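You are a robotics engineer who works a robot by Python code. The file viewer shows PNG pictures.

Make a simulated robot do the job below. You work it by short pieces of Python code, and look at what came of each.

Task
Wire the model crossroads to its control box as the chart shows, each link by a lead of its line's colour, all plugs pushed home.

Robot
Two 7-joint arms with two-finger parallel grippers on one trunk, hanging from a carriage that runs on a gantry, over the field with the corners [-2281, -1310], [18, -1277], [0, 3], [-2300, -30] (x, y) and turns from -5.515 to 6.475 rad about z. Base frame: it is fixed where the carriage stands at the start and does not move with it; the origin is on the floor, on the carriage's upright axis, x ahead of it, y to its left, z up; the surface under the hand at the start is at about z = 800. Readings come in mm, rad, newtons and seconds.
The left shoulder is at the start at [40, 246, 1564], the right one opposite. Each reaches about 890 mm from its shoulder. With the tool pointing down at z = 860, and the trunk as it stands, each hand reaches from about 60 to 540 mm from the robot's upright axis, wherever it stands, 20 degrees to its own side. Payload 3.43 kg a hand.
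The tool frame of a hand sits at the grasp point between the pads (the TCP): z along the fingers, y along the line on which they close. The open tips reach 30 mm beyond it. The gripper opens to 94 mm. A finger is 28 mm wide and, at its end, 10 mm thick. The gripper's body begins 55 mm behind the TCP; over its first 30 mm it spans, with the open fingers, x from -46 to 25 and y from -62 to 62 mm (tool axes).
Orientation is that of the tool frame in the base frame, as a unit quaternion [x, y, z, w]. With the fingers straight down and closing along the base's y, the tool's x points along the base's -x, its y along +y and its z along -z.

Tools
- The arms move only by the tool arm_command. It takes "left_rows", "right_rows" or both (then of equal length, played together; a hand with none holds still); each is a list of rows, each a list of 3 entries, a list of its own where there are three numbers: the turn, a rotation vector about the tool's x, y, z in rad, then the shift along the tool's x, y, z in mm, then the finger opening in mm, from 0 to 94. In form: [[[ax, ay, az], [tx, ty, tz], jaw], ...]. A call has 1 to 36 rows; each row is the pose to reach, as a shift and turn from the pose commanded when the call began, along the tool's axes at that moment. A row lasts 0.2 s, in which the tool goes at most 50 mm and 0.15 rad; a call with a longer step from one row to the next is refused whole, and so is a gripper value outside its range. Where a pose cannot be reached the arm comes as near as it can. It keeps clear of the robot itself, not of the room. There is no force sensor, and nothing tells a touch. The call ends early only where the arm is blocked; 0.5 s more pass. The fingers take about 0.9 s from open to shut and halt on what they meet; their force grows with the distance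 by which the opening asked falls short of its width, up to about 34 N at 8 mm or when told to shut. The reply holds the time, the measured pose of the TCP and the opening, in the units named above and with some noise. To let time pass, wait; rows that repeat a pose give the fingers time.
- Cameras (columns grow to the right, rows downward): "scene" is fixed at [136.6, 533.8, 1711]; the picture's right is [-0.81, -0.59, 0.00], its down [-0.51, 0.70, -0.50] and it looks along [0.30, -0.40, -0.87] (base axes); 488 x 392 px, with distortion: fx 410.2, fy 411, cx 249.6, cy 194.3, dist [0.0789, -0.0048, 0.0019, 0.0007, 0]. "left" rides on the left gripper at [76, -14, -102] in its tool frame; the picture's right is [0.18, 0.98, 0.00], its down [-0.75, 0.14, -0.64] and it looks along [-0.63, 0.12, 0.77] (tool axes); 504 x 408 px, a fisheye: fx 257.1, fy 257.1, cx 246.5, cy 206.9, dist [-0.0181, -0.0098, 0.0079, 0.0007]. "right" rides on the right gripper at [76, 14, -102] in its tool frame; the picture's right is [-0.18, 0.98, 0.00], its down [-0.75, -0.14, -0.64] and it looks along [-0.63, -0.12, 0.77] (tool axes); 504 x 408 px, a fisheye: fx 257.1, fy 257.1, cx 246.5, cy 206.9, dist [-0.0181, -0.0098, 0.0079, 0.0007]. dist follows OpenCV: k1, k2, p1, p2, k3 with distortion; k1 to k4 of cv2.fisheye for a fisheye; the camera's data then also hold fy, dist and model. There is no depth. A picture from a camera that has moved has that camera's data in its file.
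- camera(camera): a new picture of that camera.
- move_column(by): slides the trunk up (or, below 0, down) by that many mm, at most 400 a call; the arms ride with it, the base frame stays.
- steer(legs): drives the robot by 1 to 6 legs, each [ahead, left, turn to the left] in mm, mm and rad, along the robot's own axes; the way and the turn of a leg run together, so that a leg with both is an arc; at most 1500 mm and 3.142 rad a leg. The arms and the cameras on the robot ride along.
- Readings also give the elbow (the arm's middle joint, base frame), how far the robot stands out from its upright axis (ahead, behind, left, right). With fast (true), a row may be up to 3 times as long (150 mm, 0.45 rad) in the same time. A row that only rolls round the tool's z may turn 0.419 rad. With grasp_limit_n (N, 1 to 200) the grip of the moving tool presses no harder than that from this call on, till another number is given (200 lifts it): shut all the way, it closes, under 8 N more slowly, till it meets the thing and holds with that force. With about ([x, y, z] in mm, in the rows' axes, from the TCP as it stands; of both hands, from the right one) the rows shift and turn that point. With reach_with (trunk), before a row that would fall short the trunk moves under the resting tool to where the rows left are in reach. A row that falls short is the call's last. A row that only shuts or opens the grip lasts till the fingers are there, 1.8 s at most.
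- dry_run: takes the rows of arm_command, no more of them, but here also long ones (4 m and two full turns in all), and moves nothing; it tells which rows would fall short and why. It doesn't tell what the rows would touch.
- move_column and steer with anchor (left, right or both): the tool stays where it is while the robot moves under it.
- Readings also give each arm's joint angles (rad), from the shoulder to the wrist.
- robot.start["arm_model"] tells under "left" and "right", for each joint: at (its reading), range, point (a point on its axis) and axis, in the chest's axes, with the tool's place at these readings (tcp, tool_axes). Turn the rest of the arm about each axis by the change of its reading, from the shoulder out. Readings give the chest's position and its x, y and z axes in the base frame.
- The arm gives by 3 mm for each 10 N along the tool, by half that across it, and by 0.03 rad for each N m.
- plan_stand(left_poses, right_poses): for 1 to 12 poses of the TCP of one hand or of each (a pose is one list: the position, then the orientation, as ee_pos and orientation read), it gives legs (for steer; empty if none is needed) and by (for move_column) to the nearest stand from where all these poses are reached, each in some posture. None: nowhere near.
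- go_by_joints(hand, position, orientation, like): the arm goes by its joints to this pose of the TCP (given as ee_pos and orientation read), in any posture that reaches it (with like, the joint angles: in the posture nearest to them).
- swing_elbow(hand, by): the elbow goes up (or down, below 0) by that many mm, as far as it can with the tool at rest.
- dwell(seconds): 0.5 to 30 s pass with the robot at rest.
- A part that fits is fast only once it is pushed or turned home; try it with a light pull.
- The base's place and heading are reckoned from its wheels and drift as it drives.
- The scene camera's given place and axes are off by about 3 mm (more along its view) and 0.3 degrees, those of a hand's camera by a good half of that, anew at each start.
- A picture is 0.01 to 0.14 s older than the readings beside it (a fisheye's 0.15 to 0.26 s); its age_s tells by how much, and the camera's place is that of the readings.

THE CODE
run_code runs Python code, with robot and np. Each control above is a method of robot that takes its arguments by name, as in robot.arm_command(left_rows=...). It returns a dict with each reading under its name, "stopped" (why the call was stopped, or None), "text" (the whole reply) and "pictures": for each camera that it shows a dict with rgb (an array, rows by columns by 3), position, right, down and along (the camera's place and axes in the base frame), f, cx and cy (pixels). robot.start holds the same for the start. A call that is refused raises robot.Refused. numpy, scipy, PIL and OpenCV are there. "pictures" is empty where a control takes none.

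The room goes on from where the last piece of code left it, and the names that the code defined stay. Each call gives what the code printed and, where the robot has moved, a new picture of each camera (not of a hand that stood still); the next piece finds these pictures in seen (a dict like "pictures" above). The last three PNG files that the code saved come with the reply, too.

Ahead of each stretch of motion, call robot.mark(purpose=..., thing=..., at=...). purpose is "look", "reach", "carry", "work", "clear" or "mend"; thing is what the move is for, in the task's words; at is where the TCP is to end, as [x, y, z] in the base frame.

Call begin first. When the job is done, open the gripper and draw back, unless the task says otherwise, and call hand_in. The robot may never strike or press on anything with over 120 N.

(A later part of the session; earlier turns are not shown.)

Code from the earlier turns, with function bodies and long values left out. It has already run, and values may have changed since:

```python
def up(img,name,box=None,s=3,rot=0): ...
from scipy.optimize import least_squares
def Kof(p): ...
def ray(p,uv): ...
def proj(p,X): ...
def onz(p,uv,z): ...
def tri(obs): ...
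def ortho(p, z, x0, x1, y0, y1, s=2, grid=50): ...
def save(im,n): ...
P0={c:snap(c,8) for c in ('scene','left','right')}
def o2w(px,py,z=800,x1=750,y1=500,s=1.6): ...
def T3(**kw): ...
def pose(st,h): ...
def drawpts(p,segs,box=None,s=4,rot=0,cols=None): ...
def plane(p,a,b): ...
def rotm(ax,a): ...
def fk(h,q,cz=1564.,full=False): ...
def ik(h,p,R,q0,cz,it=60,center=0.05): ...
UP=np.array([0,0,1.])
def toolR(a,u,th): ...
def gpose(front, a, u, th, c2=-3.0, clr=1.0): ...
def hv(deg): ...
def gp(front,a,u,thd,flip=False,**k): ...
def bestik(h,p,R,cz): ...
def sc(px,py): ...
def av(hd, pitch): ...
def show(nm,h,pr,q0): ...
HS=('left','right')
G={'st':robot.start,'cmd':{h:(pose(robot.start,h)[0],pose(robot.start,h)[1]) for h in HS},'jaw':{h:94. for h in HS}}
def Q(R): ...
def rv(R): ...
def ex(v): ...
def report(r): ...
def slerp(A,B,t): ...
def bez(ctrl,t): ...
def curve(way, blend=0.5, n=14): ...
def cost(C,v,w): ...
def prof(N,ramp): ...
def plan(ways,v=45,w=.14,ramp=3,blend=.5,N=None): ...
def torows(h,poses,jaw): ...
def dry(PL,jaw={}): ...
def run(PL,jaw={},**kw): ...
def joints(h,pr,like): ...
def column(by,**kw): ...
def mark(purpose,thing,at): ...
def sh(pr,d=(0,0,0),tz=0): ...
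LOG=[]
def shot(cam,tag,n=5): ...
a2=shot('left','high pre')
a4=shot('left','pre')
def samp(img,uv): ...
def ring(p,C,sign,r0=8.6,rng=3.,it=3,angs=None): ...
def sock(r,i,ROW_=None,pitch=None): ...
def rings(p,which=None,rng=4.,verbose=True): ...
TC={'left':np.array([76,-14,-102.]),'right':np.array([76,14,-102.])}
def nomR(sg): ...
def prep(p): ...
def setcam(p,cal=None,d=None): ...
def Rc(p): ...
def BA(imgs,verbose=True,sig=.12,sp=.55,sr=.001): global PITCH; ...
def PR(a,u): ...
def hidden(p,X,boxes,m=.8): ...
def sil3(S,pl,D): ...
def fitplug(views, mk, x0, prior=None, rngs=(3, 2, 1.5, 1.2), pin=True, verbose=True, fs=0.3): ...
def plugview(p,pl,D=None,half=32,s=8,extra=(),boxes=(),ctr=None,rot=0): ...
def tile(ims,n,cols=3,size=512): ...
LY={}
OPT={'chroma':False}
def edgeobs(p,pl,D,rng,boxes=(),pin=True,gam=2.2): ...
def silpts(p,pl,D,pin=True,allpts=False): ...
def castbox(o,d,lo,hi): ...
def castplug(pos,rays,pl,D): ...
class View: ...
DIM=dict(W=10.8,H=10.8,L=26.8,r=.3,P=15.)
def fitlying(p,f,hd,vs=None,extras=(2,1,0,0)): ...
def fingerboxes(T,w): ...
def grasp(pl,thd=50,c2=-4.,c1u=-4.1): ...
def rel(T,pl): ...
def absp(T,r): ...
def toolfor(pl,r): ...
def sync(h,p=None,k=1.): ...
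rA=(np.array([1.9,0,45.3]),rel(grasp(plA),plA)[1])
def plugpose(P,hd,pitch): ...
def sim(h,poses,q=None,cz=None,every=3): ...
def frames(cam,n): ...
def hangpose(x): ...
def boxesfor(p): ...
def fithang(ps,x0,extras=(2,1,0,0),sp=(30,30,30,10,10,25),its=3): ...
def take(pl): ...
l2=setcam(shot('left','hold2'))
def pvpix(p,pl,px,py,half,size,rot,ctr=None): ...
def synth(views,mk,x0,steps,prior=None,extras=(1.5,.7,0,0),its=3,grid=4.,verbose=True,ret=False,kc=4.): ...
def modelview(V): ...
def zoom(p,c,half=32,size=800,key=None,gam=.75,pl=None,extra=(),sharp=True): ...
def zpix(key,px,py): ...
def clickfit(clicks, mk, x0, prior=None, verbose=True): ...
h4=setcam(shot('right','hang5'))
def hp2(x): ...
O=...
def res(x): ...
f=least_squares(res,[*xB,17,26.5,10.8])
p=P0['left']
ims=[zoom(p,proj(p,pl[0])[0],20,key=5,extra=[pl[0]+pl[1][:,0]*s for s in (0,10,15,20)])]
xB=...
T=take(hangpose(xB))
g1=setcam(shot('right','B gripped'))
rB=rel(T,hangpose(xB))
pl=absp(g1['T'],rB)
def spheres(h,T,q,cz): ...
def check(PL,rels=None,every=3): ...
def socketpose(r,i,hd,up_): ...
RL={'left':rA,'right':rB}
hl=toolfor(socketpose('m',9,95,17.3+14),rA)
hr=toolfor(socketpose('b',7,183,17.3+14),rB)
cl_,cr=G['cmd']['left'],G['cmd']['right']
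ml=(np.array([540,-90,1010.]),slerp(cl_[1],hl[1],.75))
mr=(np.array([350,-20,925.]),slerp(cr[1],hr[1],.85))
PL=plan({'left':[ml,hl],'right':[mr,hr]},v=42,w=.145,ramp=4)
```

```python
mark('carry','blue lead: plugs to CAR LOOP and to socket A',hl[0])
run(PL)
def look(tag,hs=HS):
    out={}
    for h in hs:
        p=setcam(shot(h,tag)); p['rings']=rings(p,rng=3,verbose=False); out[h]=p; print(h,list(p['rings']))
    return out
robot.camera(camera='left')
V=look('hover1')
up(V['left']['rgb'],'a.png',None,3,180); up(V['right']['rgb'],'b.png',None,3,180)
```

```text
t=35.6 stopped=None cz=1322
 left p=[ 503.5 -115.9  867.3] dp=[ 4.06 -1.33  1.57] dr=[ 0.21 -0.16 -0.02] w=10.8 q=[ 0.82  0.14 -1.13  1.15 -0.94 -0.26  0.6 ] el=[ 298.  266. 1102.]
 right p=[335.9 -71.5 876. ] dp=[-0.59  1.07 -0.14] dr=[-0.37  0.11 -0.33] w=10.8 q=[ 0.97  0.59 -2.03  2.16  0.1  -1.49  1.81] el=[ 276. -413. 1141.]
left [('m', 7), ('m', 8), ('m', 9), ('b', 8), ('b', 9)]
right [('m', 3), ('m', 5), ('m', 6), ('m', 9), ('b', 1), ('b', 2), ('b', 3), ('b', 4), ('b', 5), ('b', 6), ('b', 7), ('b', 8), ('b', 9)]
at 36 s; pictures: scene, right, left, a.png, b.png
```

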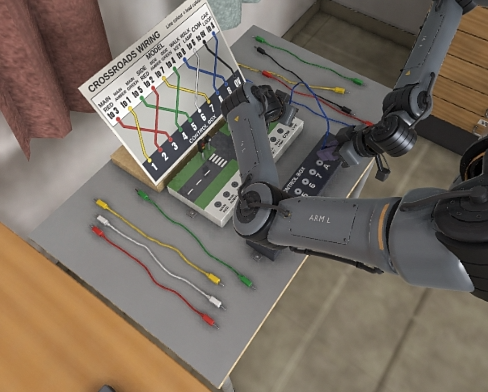

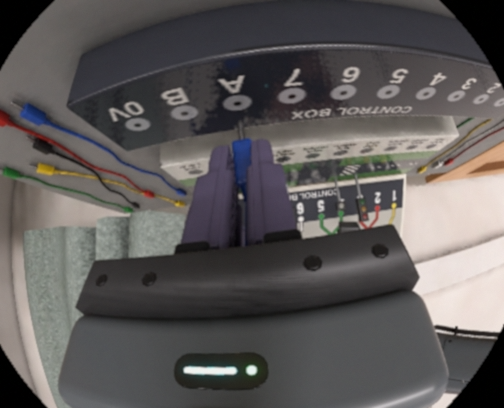

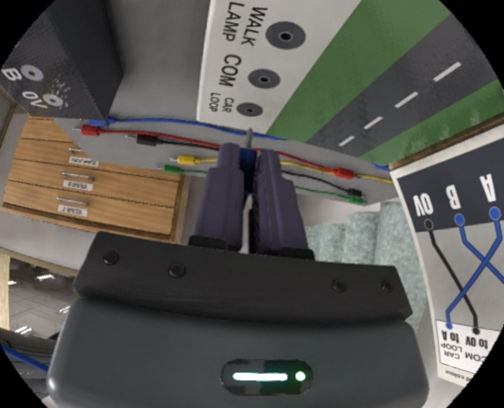

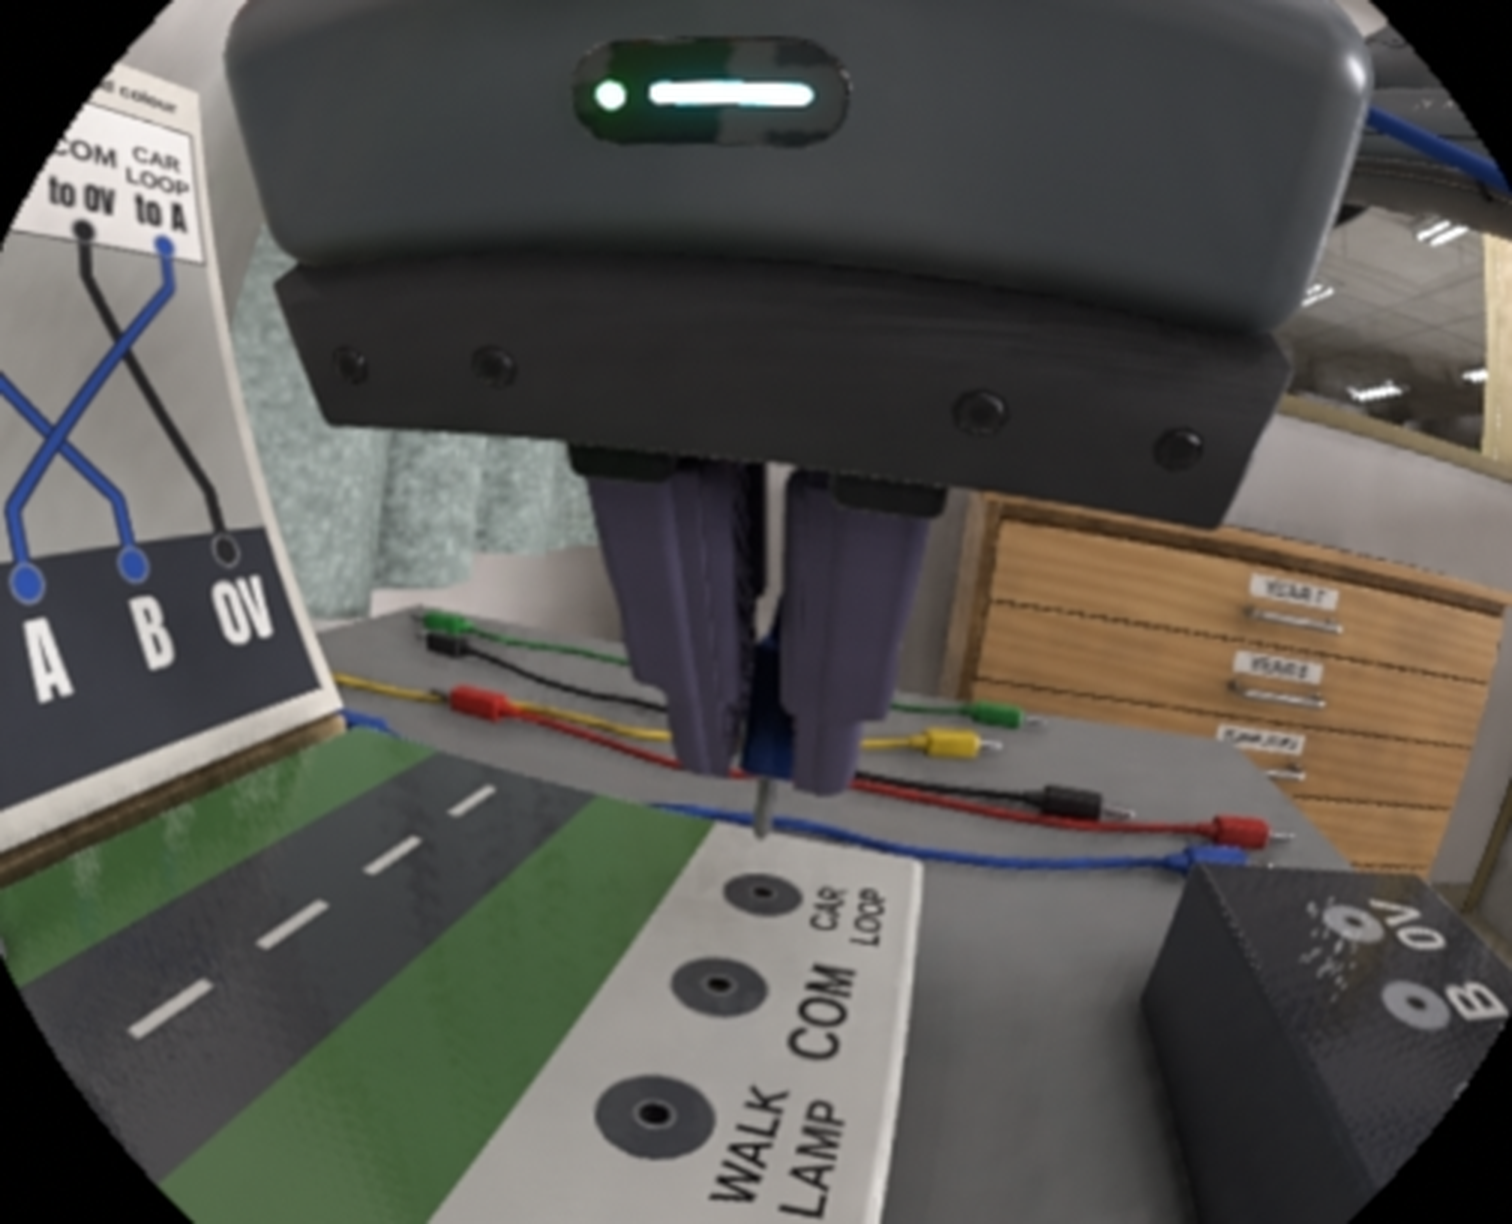

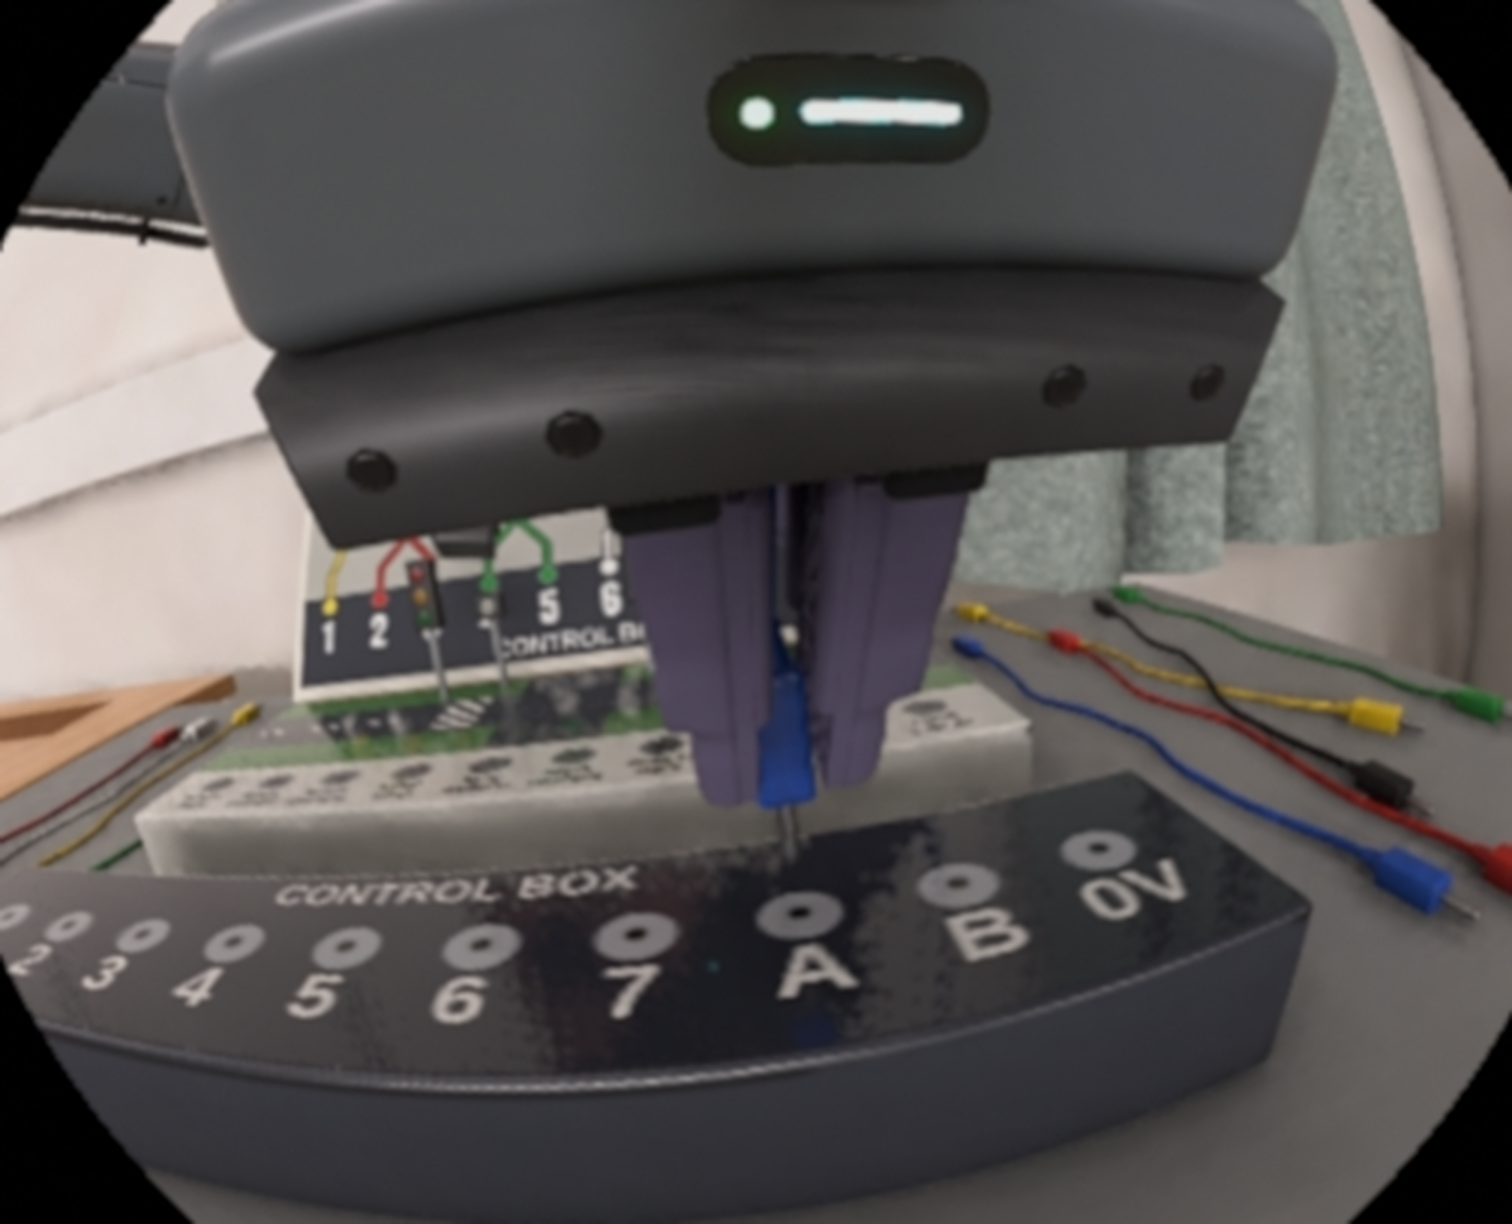

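```python
V['right']['rings']={k:v for k,v in V['right']['rings'].items() if k[0]=='b'}
BA(LOG)
pg=[p for p in LOG if p['tag']=='blueL at grasp'][0]; pg2=[p for p in LOG if p['tag']=='blueL gripped'][0]
for nm,f_,vs in [('redL',(722,406,0),(a4,a2,P0['left'],P0['right'])),('yellowL',(771,345,2),(a4,a2,P0['left'],P0['right']))]:
    OPT['col']=nm[:-1]
    def mk(x): return (x[:3],PR(hv(x[3]),UP)),dict(W=x[4],H=x[4],L=x[5],r=.3,P=17.)
    LY[nm]=synth([(p,()) for p in vs],mk,[f_[0],f_[1],763,f_[2],11,26.5],[.3,.3,.3,1,.3,.4],prior=lambda x:[(x[4]-11)/.1,(x[5]-26.5)/1],extras=(.7,0))
sv=setcam(shot('scene','hover1',8))
ims=[]
for h,(r_,i) in (('left',('m',9)),('right',('b',7))):
    p=V[h]; pl=absp(p['T'],RL[h]); S_=sock(r_,i); print(h,p['T'][0],pl[0]+pl[1][:,0]*17.3-S_,pl[1][:,0])
    ims.append(zoom(p,proj(p,pl[0]+pl[1][:,0]*8)[0],44,key=h,pl=pl,extra=[S_,[S_,S_+UP*12]]))
pl=absp(V['right']['T'],rB); ims.append(zoom(sv,proj(sv,pl[0])[0],20,key='s',pl=pl)); ims.append(zoom(sv,(310,125),50,key='s2'))
tile(ims,'a.png',2,800)
```

```text
left start 11 rms 0.04 (array([0.13, 0.3 , 0.27]), array([ 0.  , -0.01, -0.01]))
   right start 14 rms 0.06 (array([ 0.04,  0.  , -0.09]), array([-0.01,  0.  , -0.03]))
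   left high pre 4 rms 0.04 (array([ 0.15,  0.2 , -0.37]), array([ 0.05, -0.02,  0.01]))
   right wait 13 rms 0.05 (array([0.82, 1.18, 0.45]), array([ 0.07, -0.05,  0.02]))
   left pre 2 rms 0.03 (array([ 0.13, -0.28,  0.36]), array([-0.02,  0.01,  0.01]))
   right hang1b 13 rms 0.05 (array([-0.19,  0.52,  0.33]), array([0.03, 0.  , 0.  ]))
   right hang2 6 rms 0.07 (array([-0.54, -0.02, -1.01]), array([ 0.03,  0.01, -0.05]))
   right hang5 5 rms 0.17 (array([ 0.27, -1.22,  0.63]), array([-0.09,  0.04,  0.09]))
   left hover1 5 rms 0.08 (array([-0.41, -0.11, -0.25]), array([-0.01, -0.01,  0.04]))
   right hover1 9 rms 0.06 (array([-0.44, -0.62, -0.31]), array([-0.06,  0.01, -0.02]))
   scene high 16 rms 0.04 
m [500.5   19.82 799.04] 0.0132 b [352.91  18.09 809.25] 0.0139 pitch 35.997 sd [0.37 0.35 0.56] [0.36 0.35 0.59]
left [ 1.05 -0.23  1.46] [-0.05 -0.06 -0.07] sd [0.45 0.51 0.59]
right [-0.37  0.86  0.3 ] [-0.16 -0.09 -0.04] sd [0.55 0.43 0.51]
scene [1.38 2.41 0.15] [ 0.1  -0.04 -0.09] sd [2.05 1.63 1.76]
 fit [722.38 406.41 762.05   0.3   10.81  26.31] sd [0.12 0.07 0.19 0.18 0.06 0.15] res ['6.3', '5.6', '5.7', '11.6'] last 0.3
 fit [771.04 346.26 763.63   2.26  10.72  26.53] sd [0.11 0.09 0.12 0.22 0.06 0.16] res ['8.9', '7.9', '8.3', '8.4'] last 0.4
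left [ 502.1  -115.54  866.29] [ 1.92 -0.8  13.95] [ 0.  0. -1.]
right [335.85 -72.25 875.29] [-1.58  0.09 12.68] [-0.   -0.01 -1.  ]
at 36 s; pictures: a.png
```

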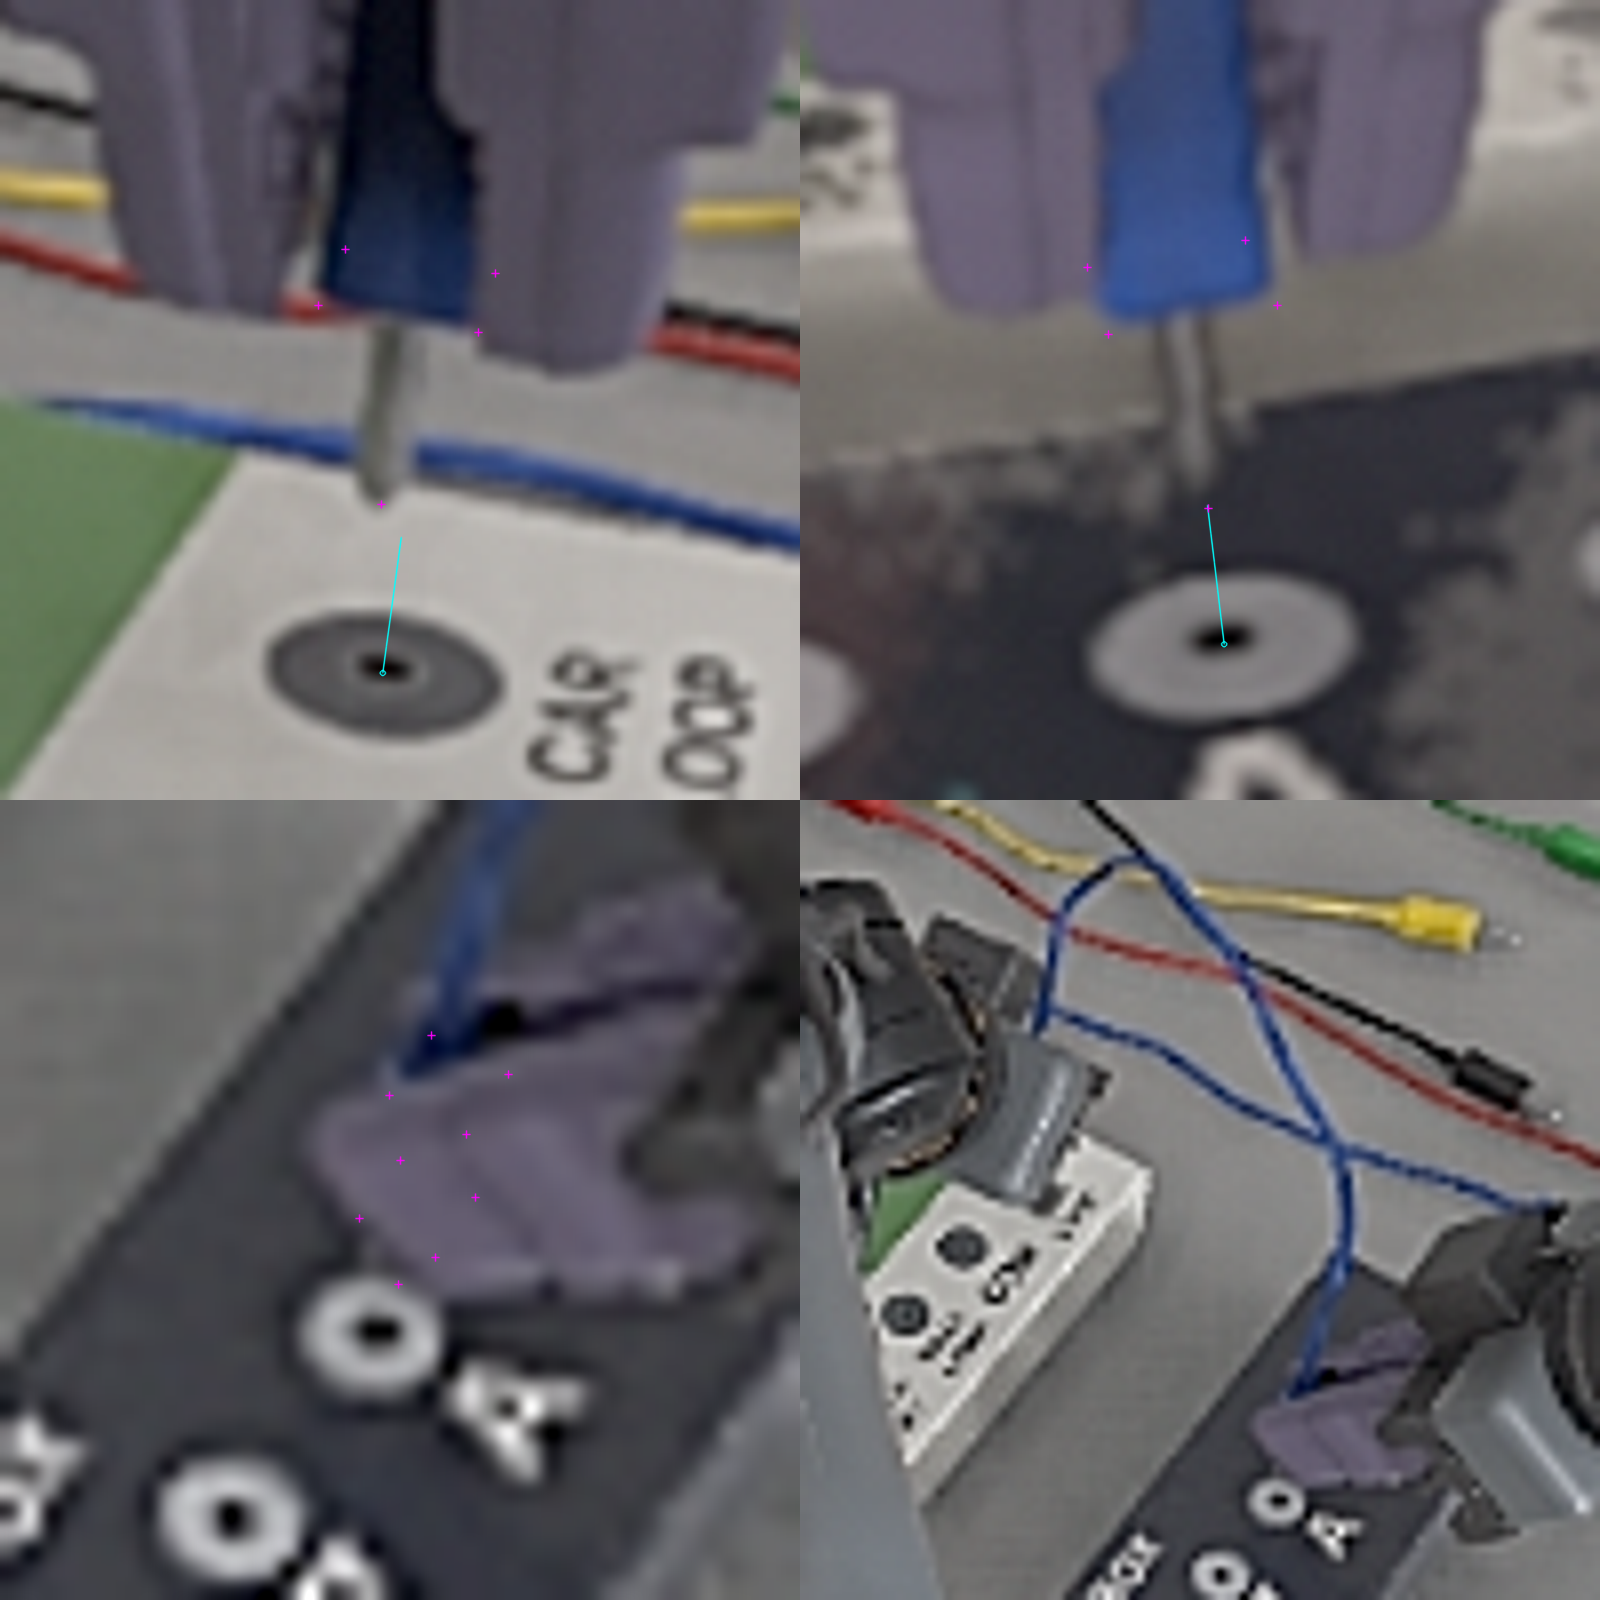

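```python
ZH=.5; PIN=17.3
def tipof(T,r):
    f,R=absp(T,r); return f+R[:,0]*PIN
sync('left',V['left']); sync('right',V['right'])
hl=toolfor(socketpose('m',9,95,PIN+6.5),RL['left']); hr=toolfor(socketpose('b',7,200,PIN+11),RL['right'])
PL=plan({'left':[hl],'right':[hr]},v=10,w=.1,ramp=2)
run(PL)
V=look('hover2')
def keep(p,r): p['rings']={k:v for k,v in p['rings'].items() if k[0] in r}
keep(V['right'],'b'); BA(LOG,verbose=False)
def cross(V,h,r_,i,half=(44,22)):
    o=[x for x in HS if x!=h][0]; pl=absp(V[h]['T'],RL[h]); S_=sock(r_,i)+UP*ZH; print(h,'tip-hole',(pl[0]+pl[1][:,0]*PIN-S_),'axis',pl[1][:,0])
    return [zoom(V[c],proj(V[c],pl[0]+pl[1][:,0]*(8 if c==h else 2))[0],hf,key=(h,c),pl=pl,extra=[S_,[S_,S_+UP*4]]) for c,hf in zip((h,o),half)]
tile(cross(V,'left','m',9)+cross(V,'right','b',7),'a.png',2,800)
```

```text
t=36.9 stopped=None cz=1322
 left p=[ 498.  -113.1  858.9] dp=[-2.23  1.5   0.13] dr=[ 0.21 -0.16 -0.02] w=10.8 q=[ 0.81  0.15 -1.13  1.16 -0.93 -0.26  0.59] el=[ 294.  271. 1097.]
 right p=[337.1 -76.3 874.7] dp=[-1.21  1.36  1.13] dr=[ 0.26 -0.21 -0.07] w=10.8 q=[ 1.28  0.56 -2.36  2.19  0.13 -1.22  1.83] el=[ 321. -405. 1215.]
left [('m', 7), ('m', 8), ('m', 9), ('b', 8), ('b', 9)]
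right [('m', 3), ('m', 4), ('m', 8), ('m', 9), ('b', 1), ('b', 2), ('b', 3), ('b', 4), ('b', 5), ('b', 6), ('b', 7), ('b', 8), ('b', 9)]
m [500.22  20.01 798.66] 0.0123 b [352.62  18.44 809.02] 0.0132 pitch 36.002 sd [0.35 0.33 0.52] [0.33 0.33 0.56]
left [ 0.75 -0.15  1.65] [-0.08 -0.03 -0.04] sd [0.4  0.46 0.55]
right [-0.5   1.48  0.61] [-0.07 -0.04  0.06] sd [0.54 0.41 0.47]
scene [1.93 2.87 0.02] [ 0.1  -0.01 -0.14] sd [2.04 1.62 1.75]
left tip-hole [-1.42  1.32  5.7 ] axis [ 0.  0. -1.]
right tip-hole [ 1.2   1.65 11.46] axis [ 0.  0. -1.]
at 37 s; pictures: scene, right, left, a.png
```

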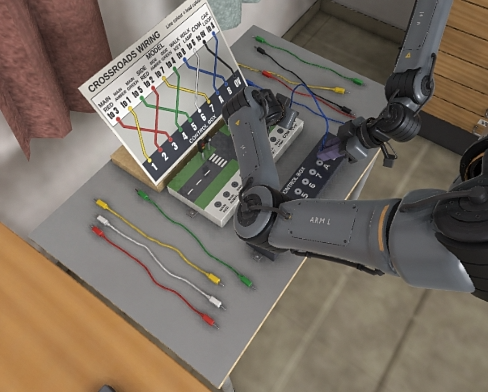

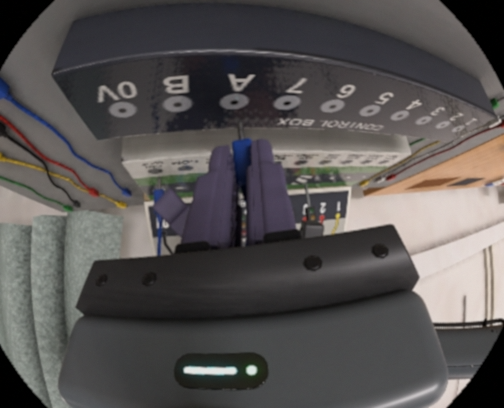

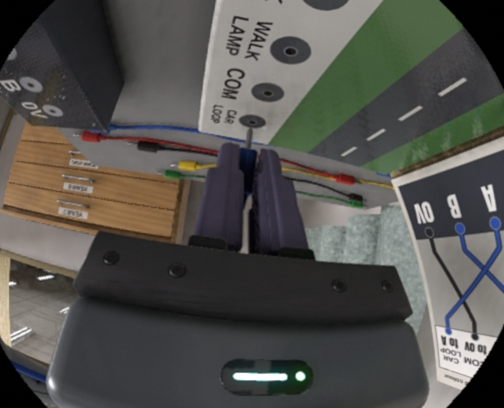

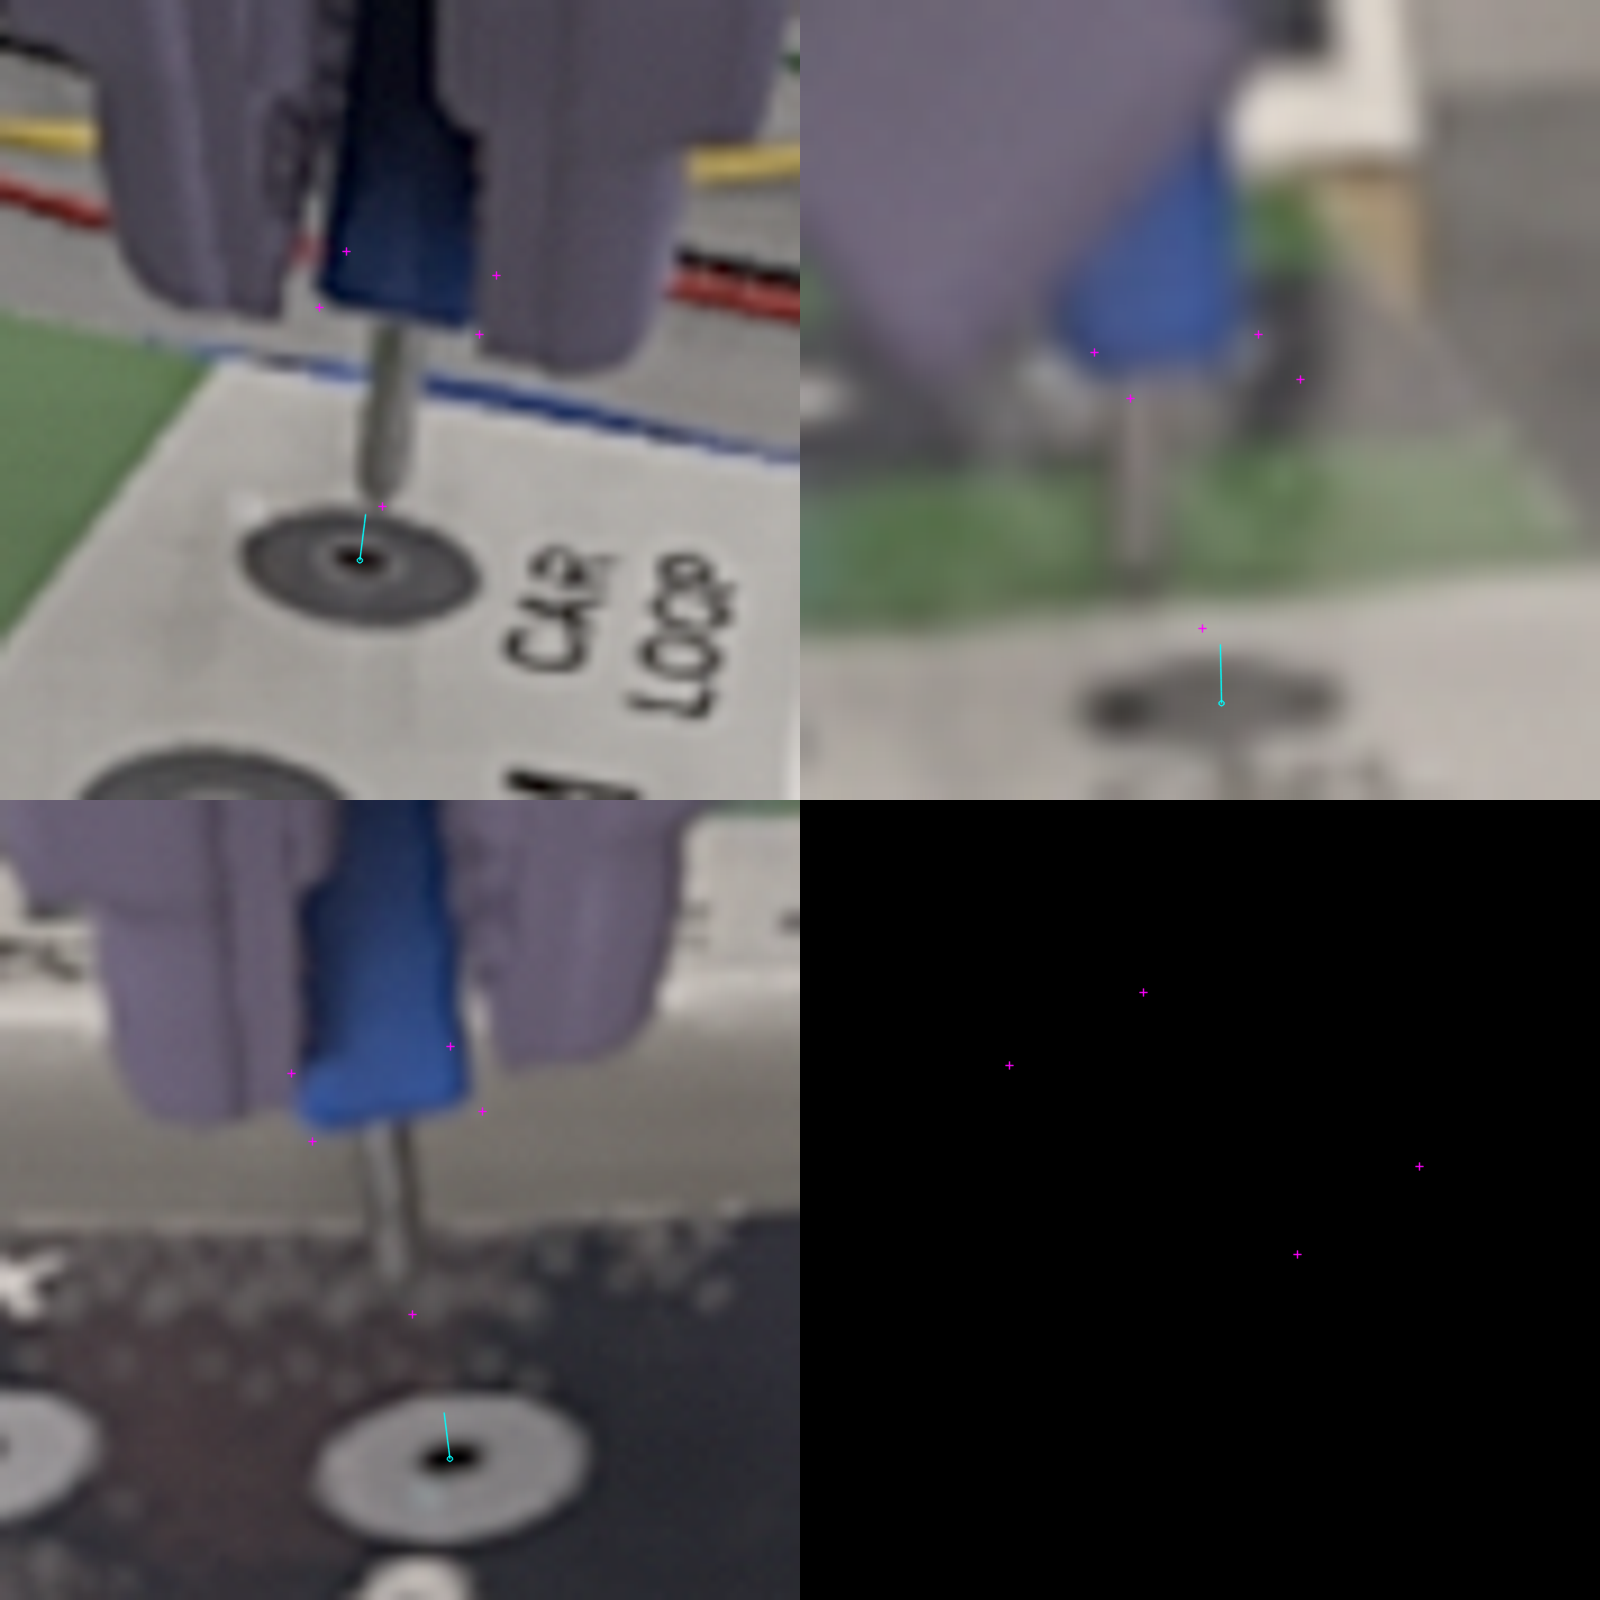

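```python
for p in LOG:
    if p['cam'] in HS and p.get('rings'): 
        h=p['cam']; print('%-5s %-9s'%(h,p['tag']),'ee-T',p['tool'][0]-p['T'][0],'cam-T',p['raw'][0]-p['T0'][1]@TC[h]-p['T'][0],'cmd-T',p['cmd'][0]-p['T'][0],np.degrees(p['d'][3:]),len(p['rings']))
ob=[zpix(('left','left'),381,505),zpix(('left','right'),1141+8,602)]
X,e=tri(ob); print(X-sock('m',9)-UP*ZH,e)
```

```text
left  start     ee-T [ 0.37 -0.71  0.17] cam-T [-0.44 -0.03 -0.84] cmd-T [ 0.37 -0.71  0.17] [-0.   -0.01 -0.02] 11
right start     ee-T [-0.42 -0.22  0.18] cam-T [ 0.54 -0.08 -0.05] cmd-T [-0.42 -0.22  0.18] [0.02 0.01 0.01] 14
left  high pre  ee-T [ 0.3  -0.86  0.48] cam-T [-0.47  0.39  0.3 ] cmd-T [ 0.39 -0.66  0.98] [ 0.06 -0.02  0.  ] 4
right wait      ee-T [ 0.38 -1.01 -0.18] cam-T [-1.43 -1.31 -0.72] cmd-T [ 0.31 -0.29 -1.37] [ 0.07 -0.05  0.07] 13
left  pre       ee-T [0.94 0.1  0.07] cam-T [-1.14  0.39 -0.71] cmd-T [-0.47 -0.1  -0.14] [-0.02  0.01  0.01] 2
right hang1b    ee-T [ 1.05 -0.9   0.18] cam-T [-0.07 -0.1  -0.82] cmd-T [ 0.39 -0.48  0.29] [0.03 0.01 0.05] 13
right hang2     ee-T [0.57 0.12 0.97] cam-T [0.62 0.12 0.84] cmd-T [-0.78 -1.06  1.79] [ 0.02  0.01 -0.02] 6
right hang5     ee-T [-0.36  1.82 -0.63] cam-T [ 0.06  0.92 -0.7 ] cmd-T [ 1.56  1.41 -2.36] [-0.1   0.03  0.11] 5
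left  hover1    ee-T [ 1.96 -0.93  1.28] cam-T [-0.03  0.01 -0.22] cmd-T [-2.1   0.4  -0.28] [-0.01  0.02  0.04] 5
right hover1    ee-T [0.63 0.69 0.62] cam-T [ 1.39  0.45 -0.17] cmd-T [ 1.21 -0.38  0.76] [-0.07  0.01  0.04] 9
left  hover2    ee-T [-0.22  0.23  0.71] cam-T [-0.95  1.13 -1.11] cmd-T [ 2.01 -1.27  0.57] [-0.   -0.03  0.02] 5
right hover2    ee-T [-1.79 -0.57  0.5 ] cam-T [-1.43  0.5  -0.16] cmd-T [-0.57 -1.92 -0.63] [ 0.01 -0.02 -0.27] 9
[-1.97  4.87  7.8 ] [array([0. , 0.2]), array([ 0. , -0.1])]
at 37 s; pictures: none, as the robot has not moved
```

```python
def settip(h,p,X,pitch=0.):
    f,R=absp(p['T'],RL[h]); R=ex(p['T'][1][:,1]*np.radians(pitch))@R; RL[h]=rel(p['T'],(X-R[:,0]*PIN,R)); print(h,'front in tool',RL[h][0],'tip',RL[h][0]+RL[h][1][:,0]*PIN,'axis angle %.1f'%np.degrees(np.arctan2(RL[h][1][0,0],RL[h][1][2,0])))
settip('left',V['left'],X)
def nudge(ds,n=2,jaw={}):
    return run({h:[sh(G['cmd'][h],np.array(d)*s) for s in prof(n,1.5)[0]] for h,d in ds.items()},jaw)
def relook(tag,kp={'right':'b','left':'mb'},hs=HS):
    V=look(tag,hs)
    for h in hs: keep(V[h],kp[h]); loc(V[h])
    return V
def loc(p,sp=1.,sr=.003,sig=.1):
    ks=list(p['rings'])
    if ks:
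        X=[sock(*k) for k in ks]; U=np.array([p['rings'][k] for k in ks])
        def res(d):
            setcam(p,d=d); e=(proj(p,X)-U).ravel()/sig; return np.r_[e/(1+(e/2)**2)**.25,d[:3]/sp,d[3:]/sr]
        f=least_squares(res,np.zeros(6),x_scale=[1,1,1,.003,.003,.003]); p['d']=f.x
        setcam(p); print('  loc',p['cam'],p['T'][0],'d',p['d'][:3],np.degrees(p['d'][3:]),'rms %.2f'%np.sqrt(((proj(p,X)-U)**2).mean()))
    return setcam(p)
BA(LOG,verbose=False,sp=.9,sr=.0025)
X,e=tri(ob); err=X-sock('m',9)-UP*ZH; print(err); settip('left',V['left'],X)
nudge({'left':[-err[0],-err[1],3-err[2]]},3)
V=relook('hover3')
tile(cross(V,'left','m',9),'a.png',2,800)
```

```text
left front in tool [ 3.32 -0.23 41.39] tip [14.44 -0.23 54.64] axis angle 40.0
m [500.26  20.03 798.9 ] 0.0129 b [352.65  18.29 809.17] 0.0137 pitch 35.998 sd [0.51 0.5  0.74] [0.5  0.5  0.77]
left [ 0.56 -0.05  1.22] [-0.1   0.   -0.05] sd [0.59 0.62 0.77]
right [-0.61  1.27  0.45] [-0.08 -0.03  0.02] sd [0.71 0.59 0.68]
scene [1.55 2.51 0.49] [ 0.11 -0.01 -0.1 ] sd [2.11 1.66 1.83]
[-1.84  4.29  7.65]
left front in tool [ 2.85  0.02 41.56] tip [13.97  0.02 54.81] axis angle 40.0
t=37.8 stopped=None cz=1322
 left p=[ 499.4 -116.7  852.5] dp=[-2.67  2.19 -1.61] dr=[ 0.21 -0.16 -0.02] w=10.8 q=[ 0.81  0.13 -1.14  1.12 -0.91 -0.25  0.57] el=[ 296.  264. 1096.]
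 right p=[337.3 -76.5 874.7] dp=[-1.01  1.16  1.13] dr=[ 0.23 -0.21 -0.32] w=10.8 q=[ 1.28  0.56 -2.36  2.19  0.13 -1.22  1.83] el=[ 321. -405. 1215.]
left [('m', 7), ('m', 8), ('m', 9), ('b', 8), ('b', 9)]
right [('m', 4), ('m', 8), ('m', 9), ('b', 1), ('b', 2), ('b', 3), ('b', 4), ('b', 5), ('b', 6), ('b', 7), ('b', 8), ('b', 9)]
  loc left [ 499.55 -116.67  851.96] d [ 0.03 -0.41 -0.35] [-0.05 -0.07 -0.01] rms 0.07
  loc right [337.77 -75.46 874.66] d [0.31 0.56 0.33] [ 0.09 -0.01 -0.08] rms 0.06
left tip-hole [-0.52  1.11  1.48] axis [ 0.    0.01 -1.  ]
at 38 s; pictures: scene, left, a.png
```

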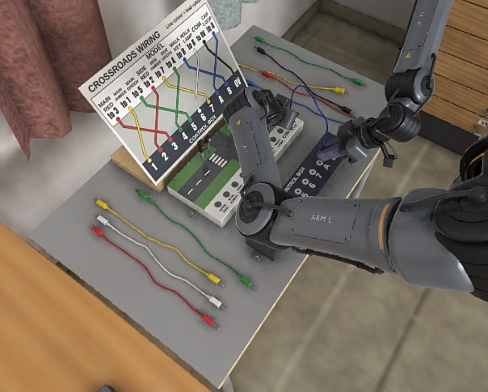

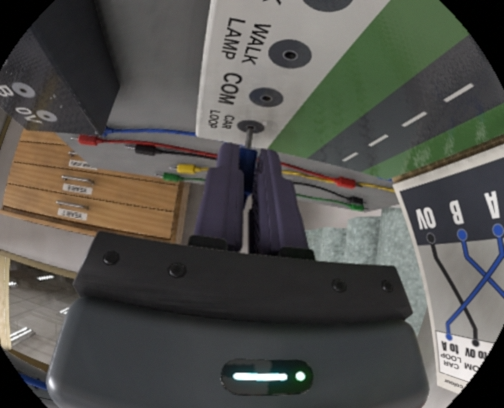

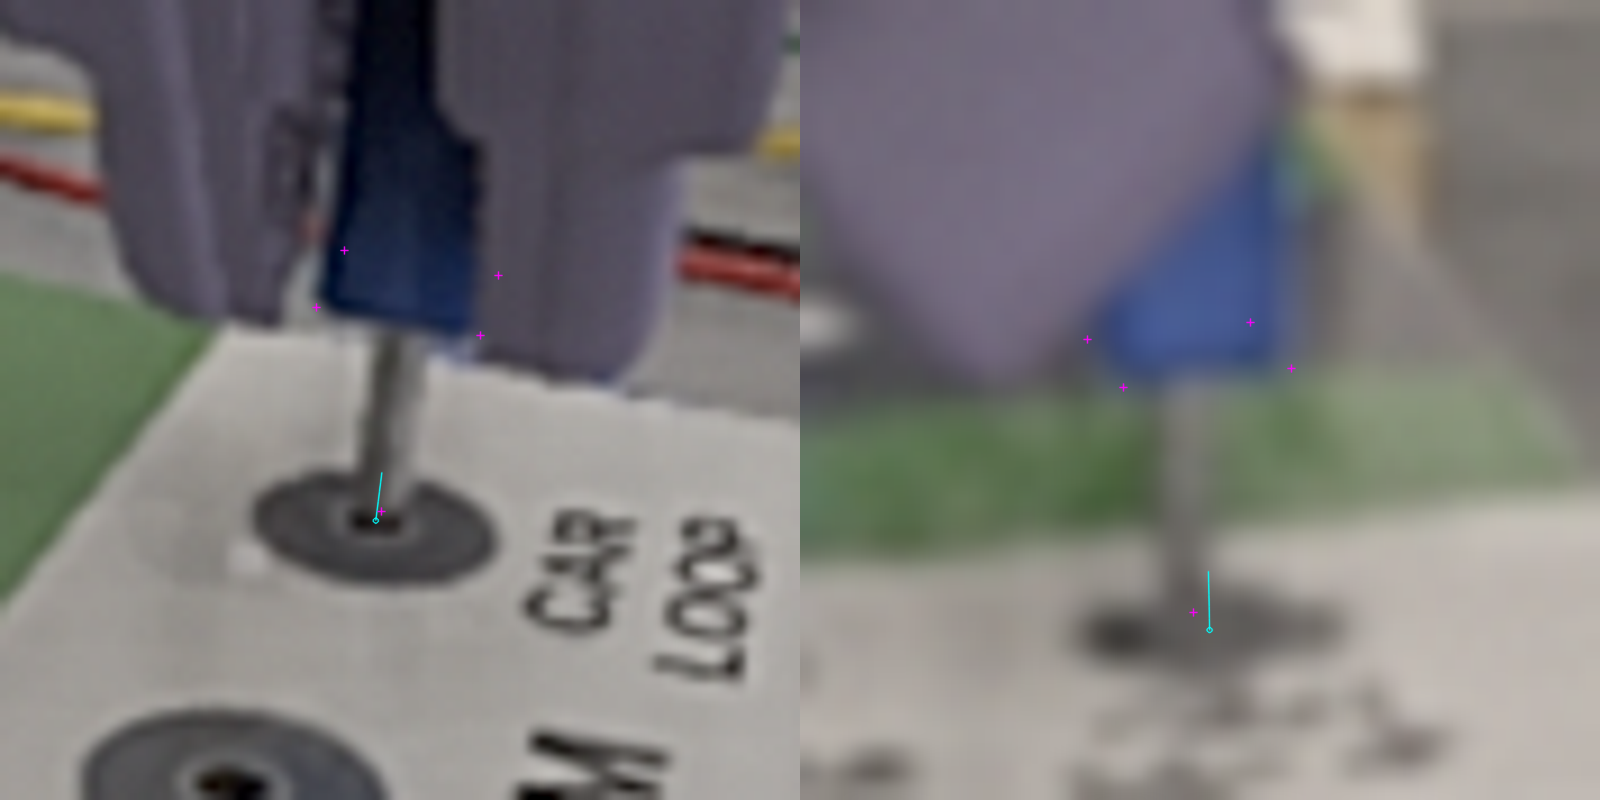

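```python
c=G['cmd']['left']
mark('work','blue plug into CAR LOOP',c[0]+[0,0,-19])
run({'left':[sh(c,(.5,-1.1,0)),sh(c,(.5,-1.1,-3)),sh(c,(.5,-1.1,-7)),sh(c,(.5,-1.1,-10))]})
V=relook('in1')
tile(cross(V,'left','m',9),'a.png',2,800)
```

```text
t=39.1 stopped=None cz=1322
 left p=[ 501.3 -118.5  843.2] dp=[-1.27  1.49 -0.91] dr=[ 0.21 -0.16 -0.02] w=10.8 q=[ 0.81  0.12 -1.15  1.08 -0.89 -0.24  0.55] el=[ 295.  260. 1097.]
 right p=[337.4 -76.4 874.6] dp=[-0.91  1.26  1.03] dr=[ 0.23 -0.21 -0.32] w=10.8 q=[ 1.28  0.56 -2.36  2.19  0.13 -1.22  1.83] el=[ 321. -405. 1215.]
left [('m', 7), ('m', 8), ('m', 9), ('b', 9)]
right [('m', 3), ('m', 4), ('m', 8), ('b', 2), ('b', 3), ('b', 4), ('b', 5), ('b', 6), ('b', 7), ('b', 8), ('b', 9)]
  loc left [ 500.05 -118.21  843.63] d [-0.89 -0.43  0.88] [0.02 0.1  0.13] rms 0.03
  loc right [337.82 -75.17 874.56] d [0.26 0.74 0.31] [ 0.13 -0.01 -0.04] rms 0.03
left tip-hole [-0.07 -0.52 -6.81] axis [ 0.  0. -1.]
at 39 s; pictures: scene, left, a.png
```

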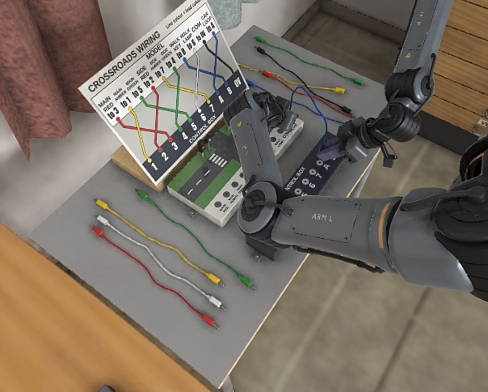

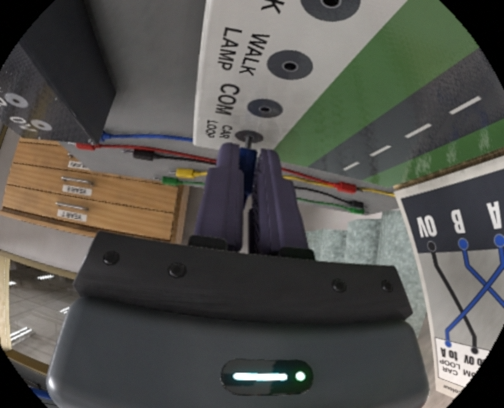

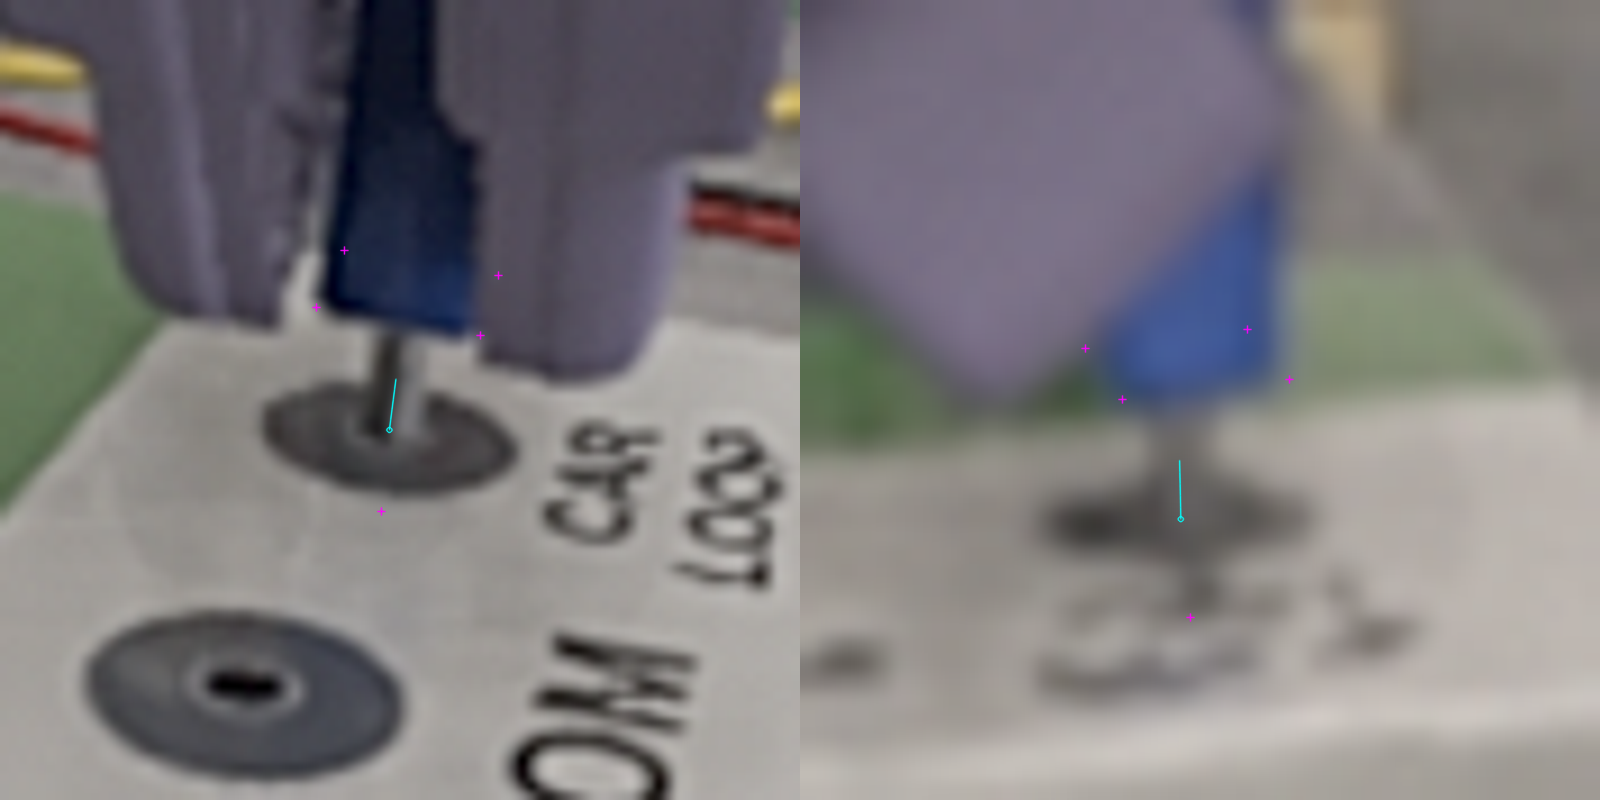

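```python
nudge({'left':[0,0,-13]},5)
V=relook('in2')
tile(cross(V,'left','m',9),'a.png',2,800)
```

```text
t=40.3 stopped=None cz=1322
 left p=[ 500.3 -116.6  833.9] dp=[-2.27  3.39  2.79] dr=[-0.27  0.23 -0.08] w=10.8 q=[ 0.8   0.11 -1.15  1.05 -0.88 -0.21  0.52] el=[ 292.  254. 1093.]
 right p=[337.4 -75.8 874.6] dp=[-0.91  1.86  1.03] dr=[ 0.3  -0.2  -0.18] w=10.8 q=[ 1.28  0.56 -2.36  2.19  0.13 -1.22  1.83] el=[ 321. -405. 1215.]
left [('m', 7), ('m', 8), ('b', 9)]
right [('m', 3), ('m', 4), ('b', 1), ('b', 2), ('b', 3), ('b', 4), ('b', 5), ('b', 6), ('b', 7), ('b', 8), ('b', 9)]
  loc left [ 500.34 -118.09  833.64] d [ 0.06 -1.06 -0.81] [ 0.08 -0.03  0.04] rms 0.02
  loc right [337.75 -74.72 874.44] d [-0.03  0.58  0.29] [ 0.01 -0.    0.11] rms 0.06
left tip-hole [ -0.07  -0.76 -16.64] axis [-0. -0. -1.]
at 40 s; pictures: scene, left, a.png
```

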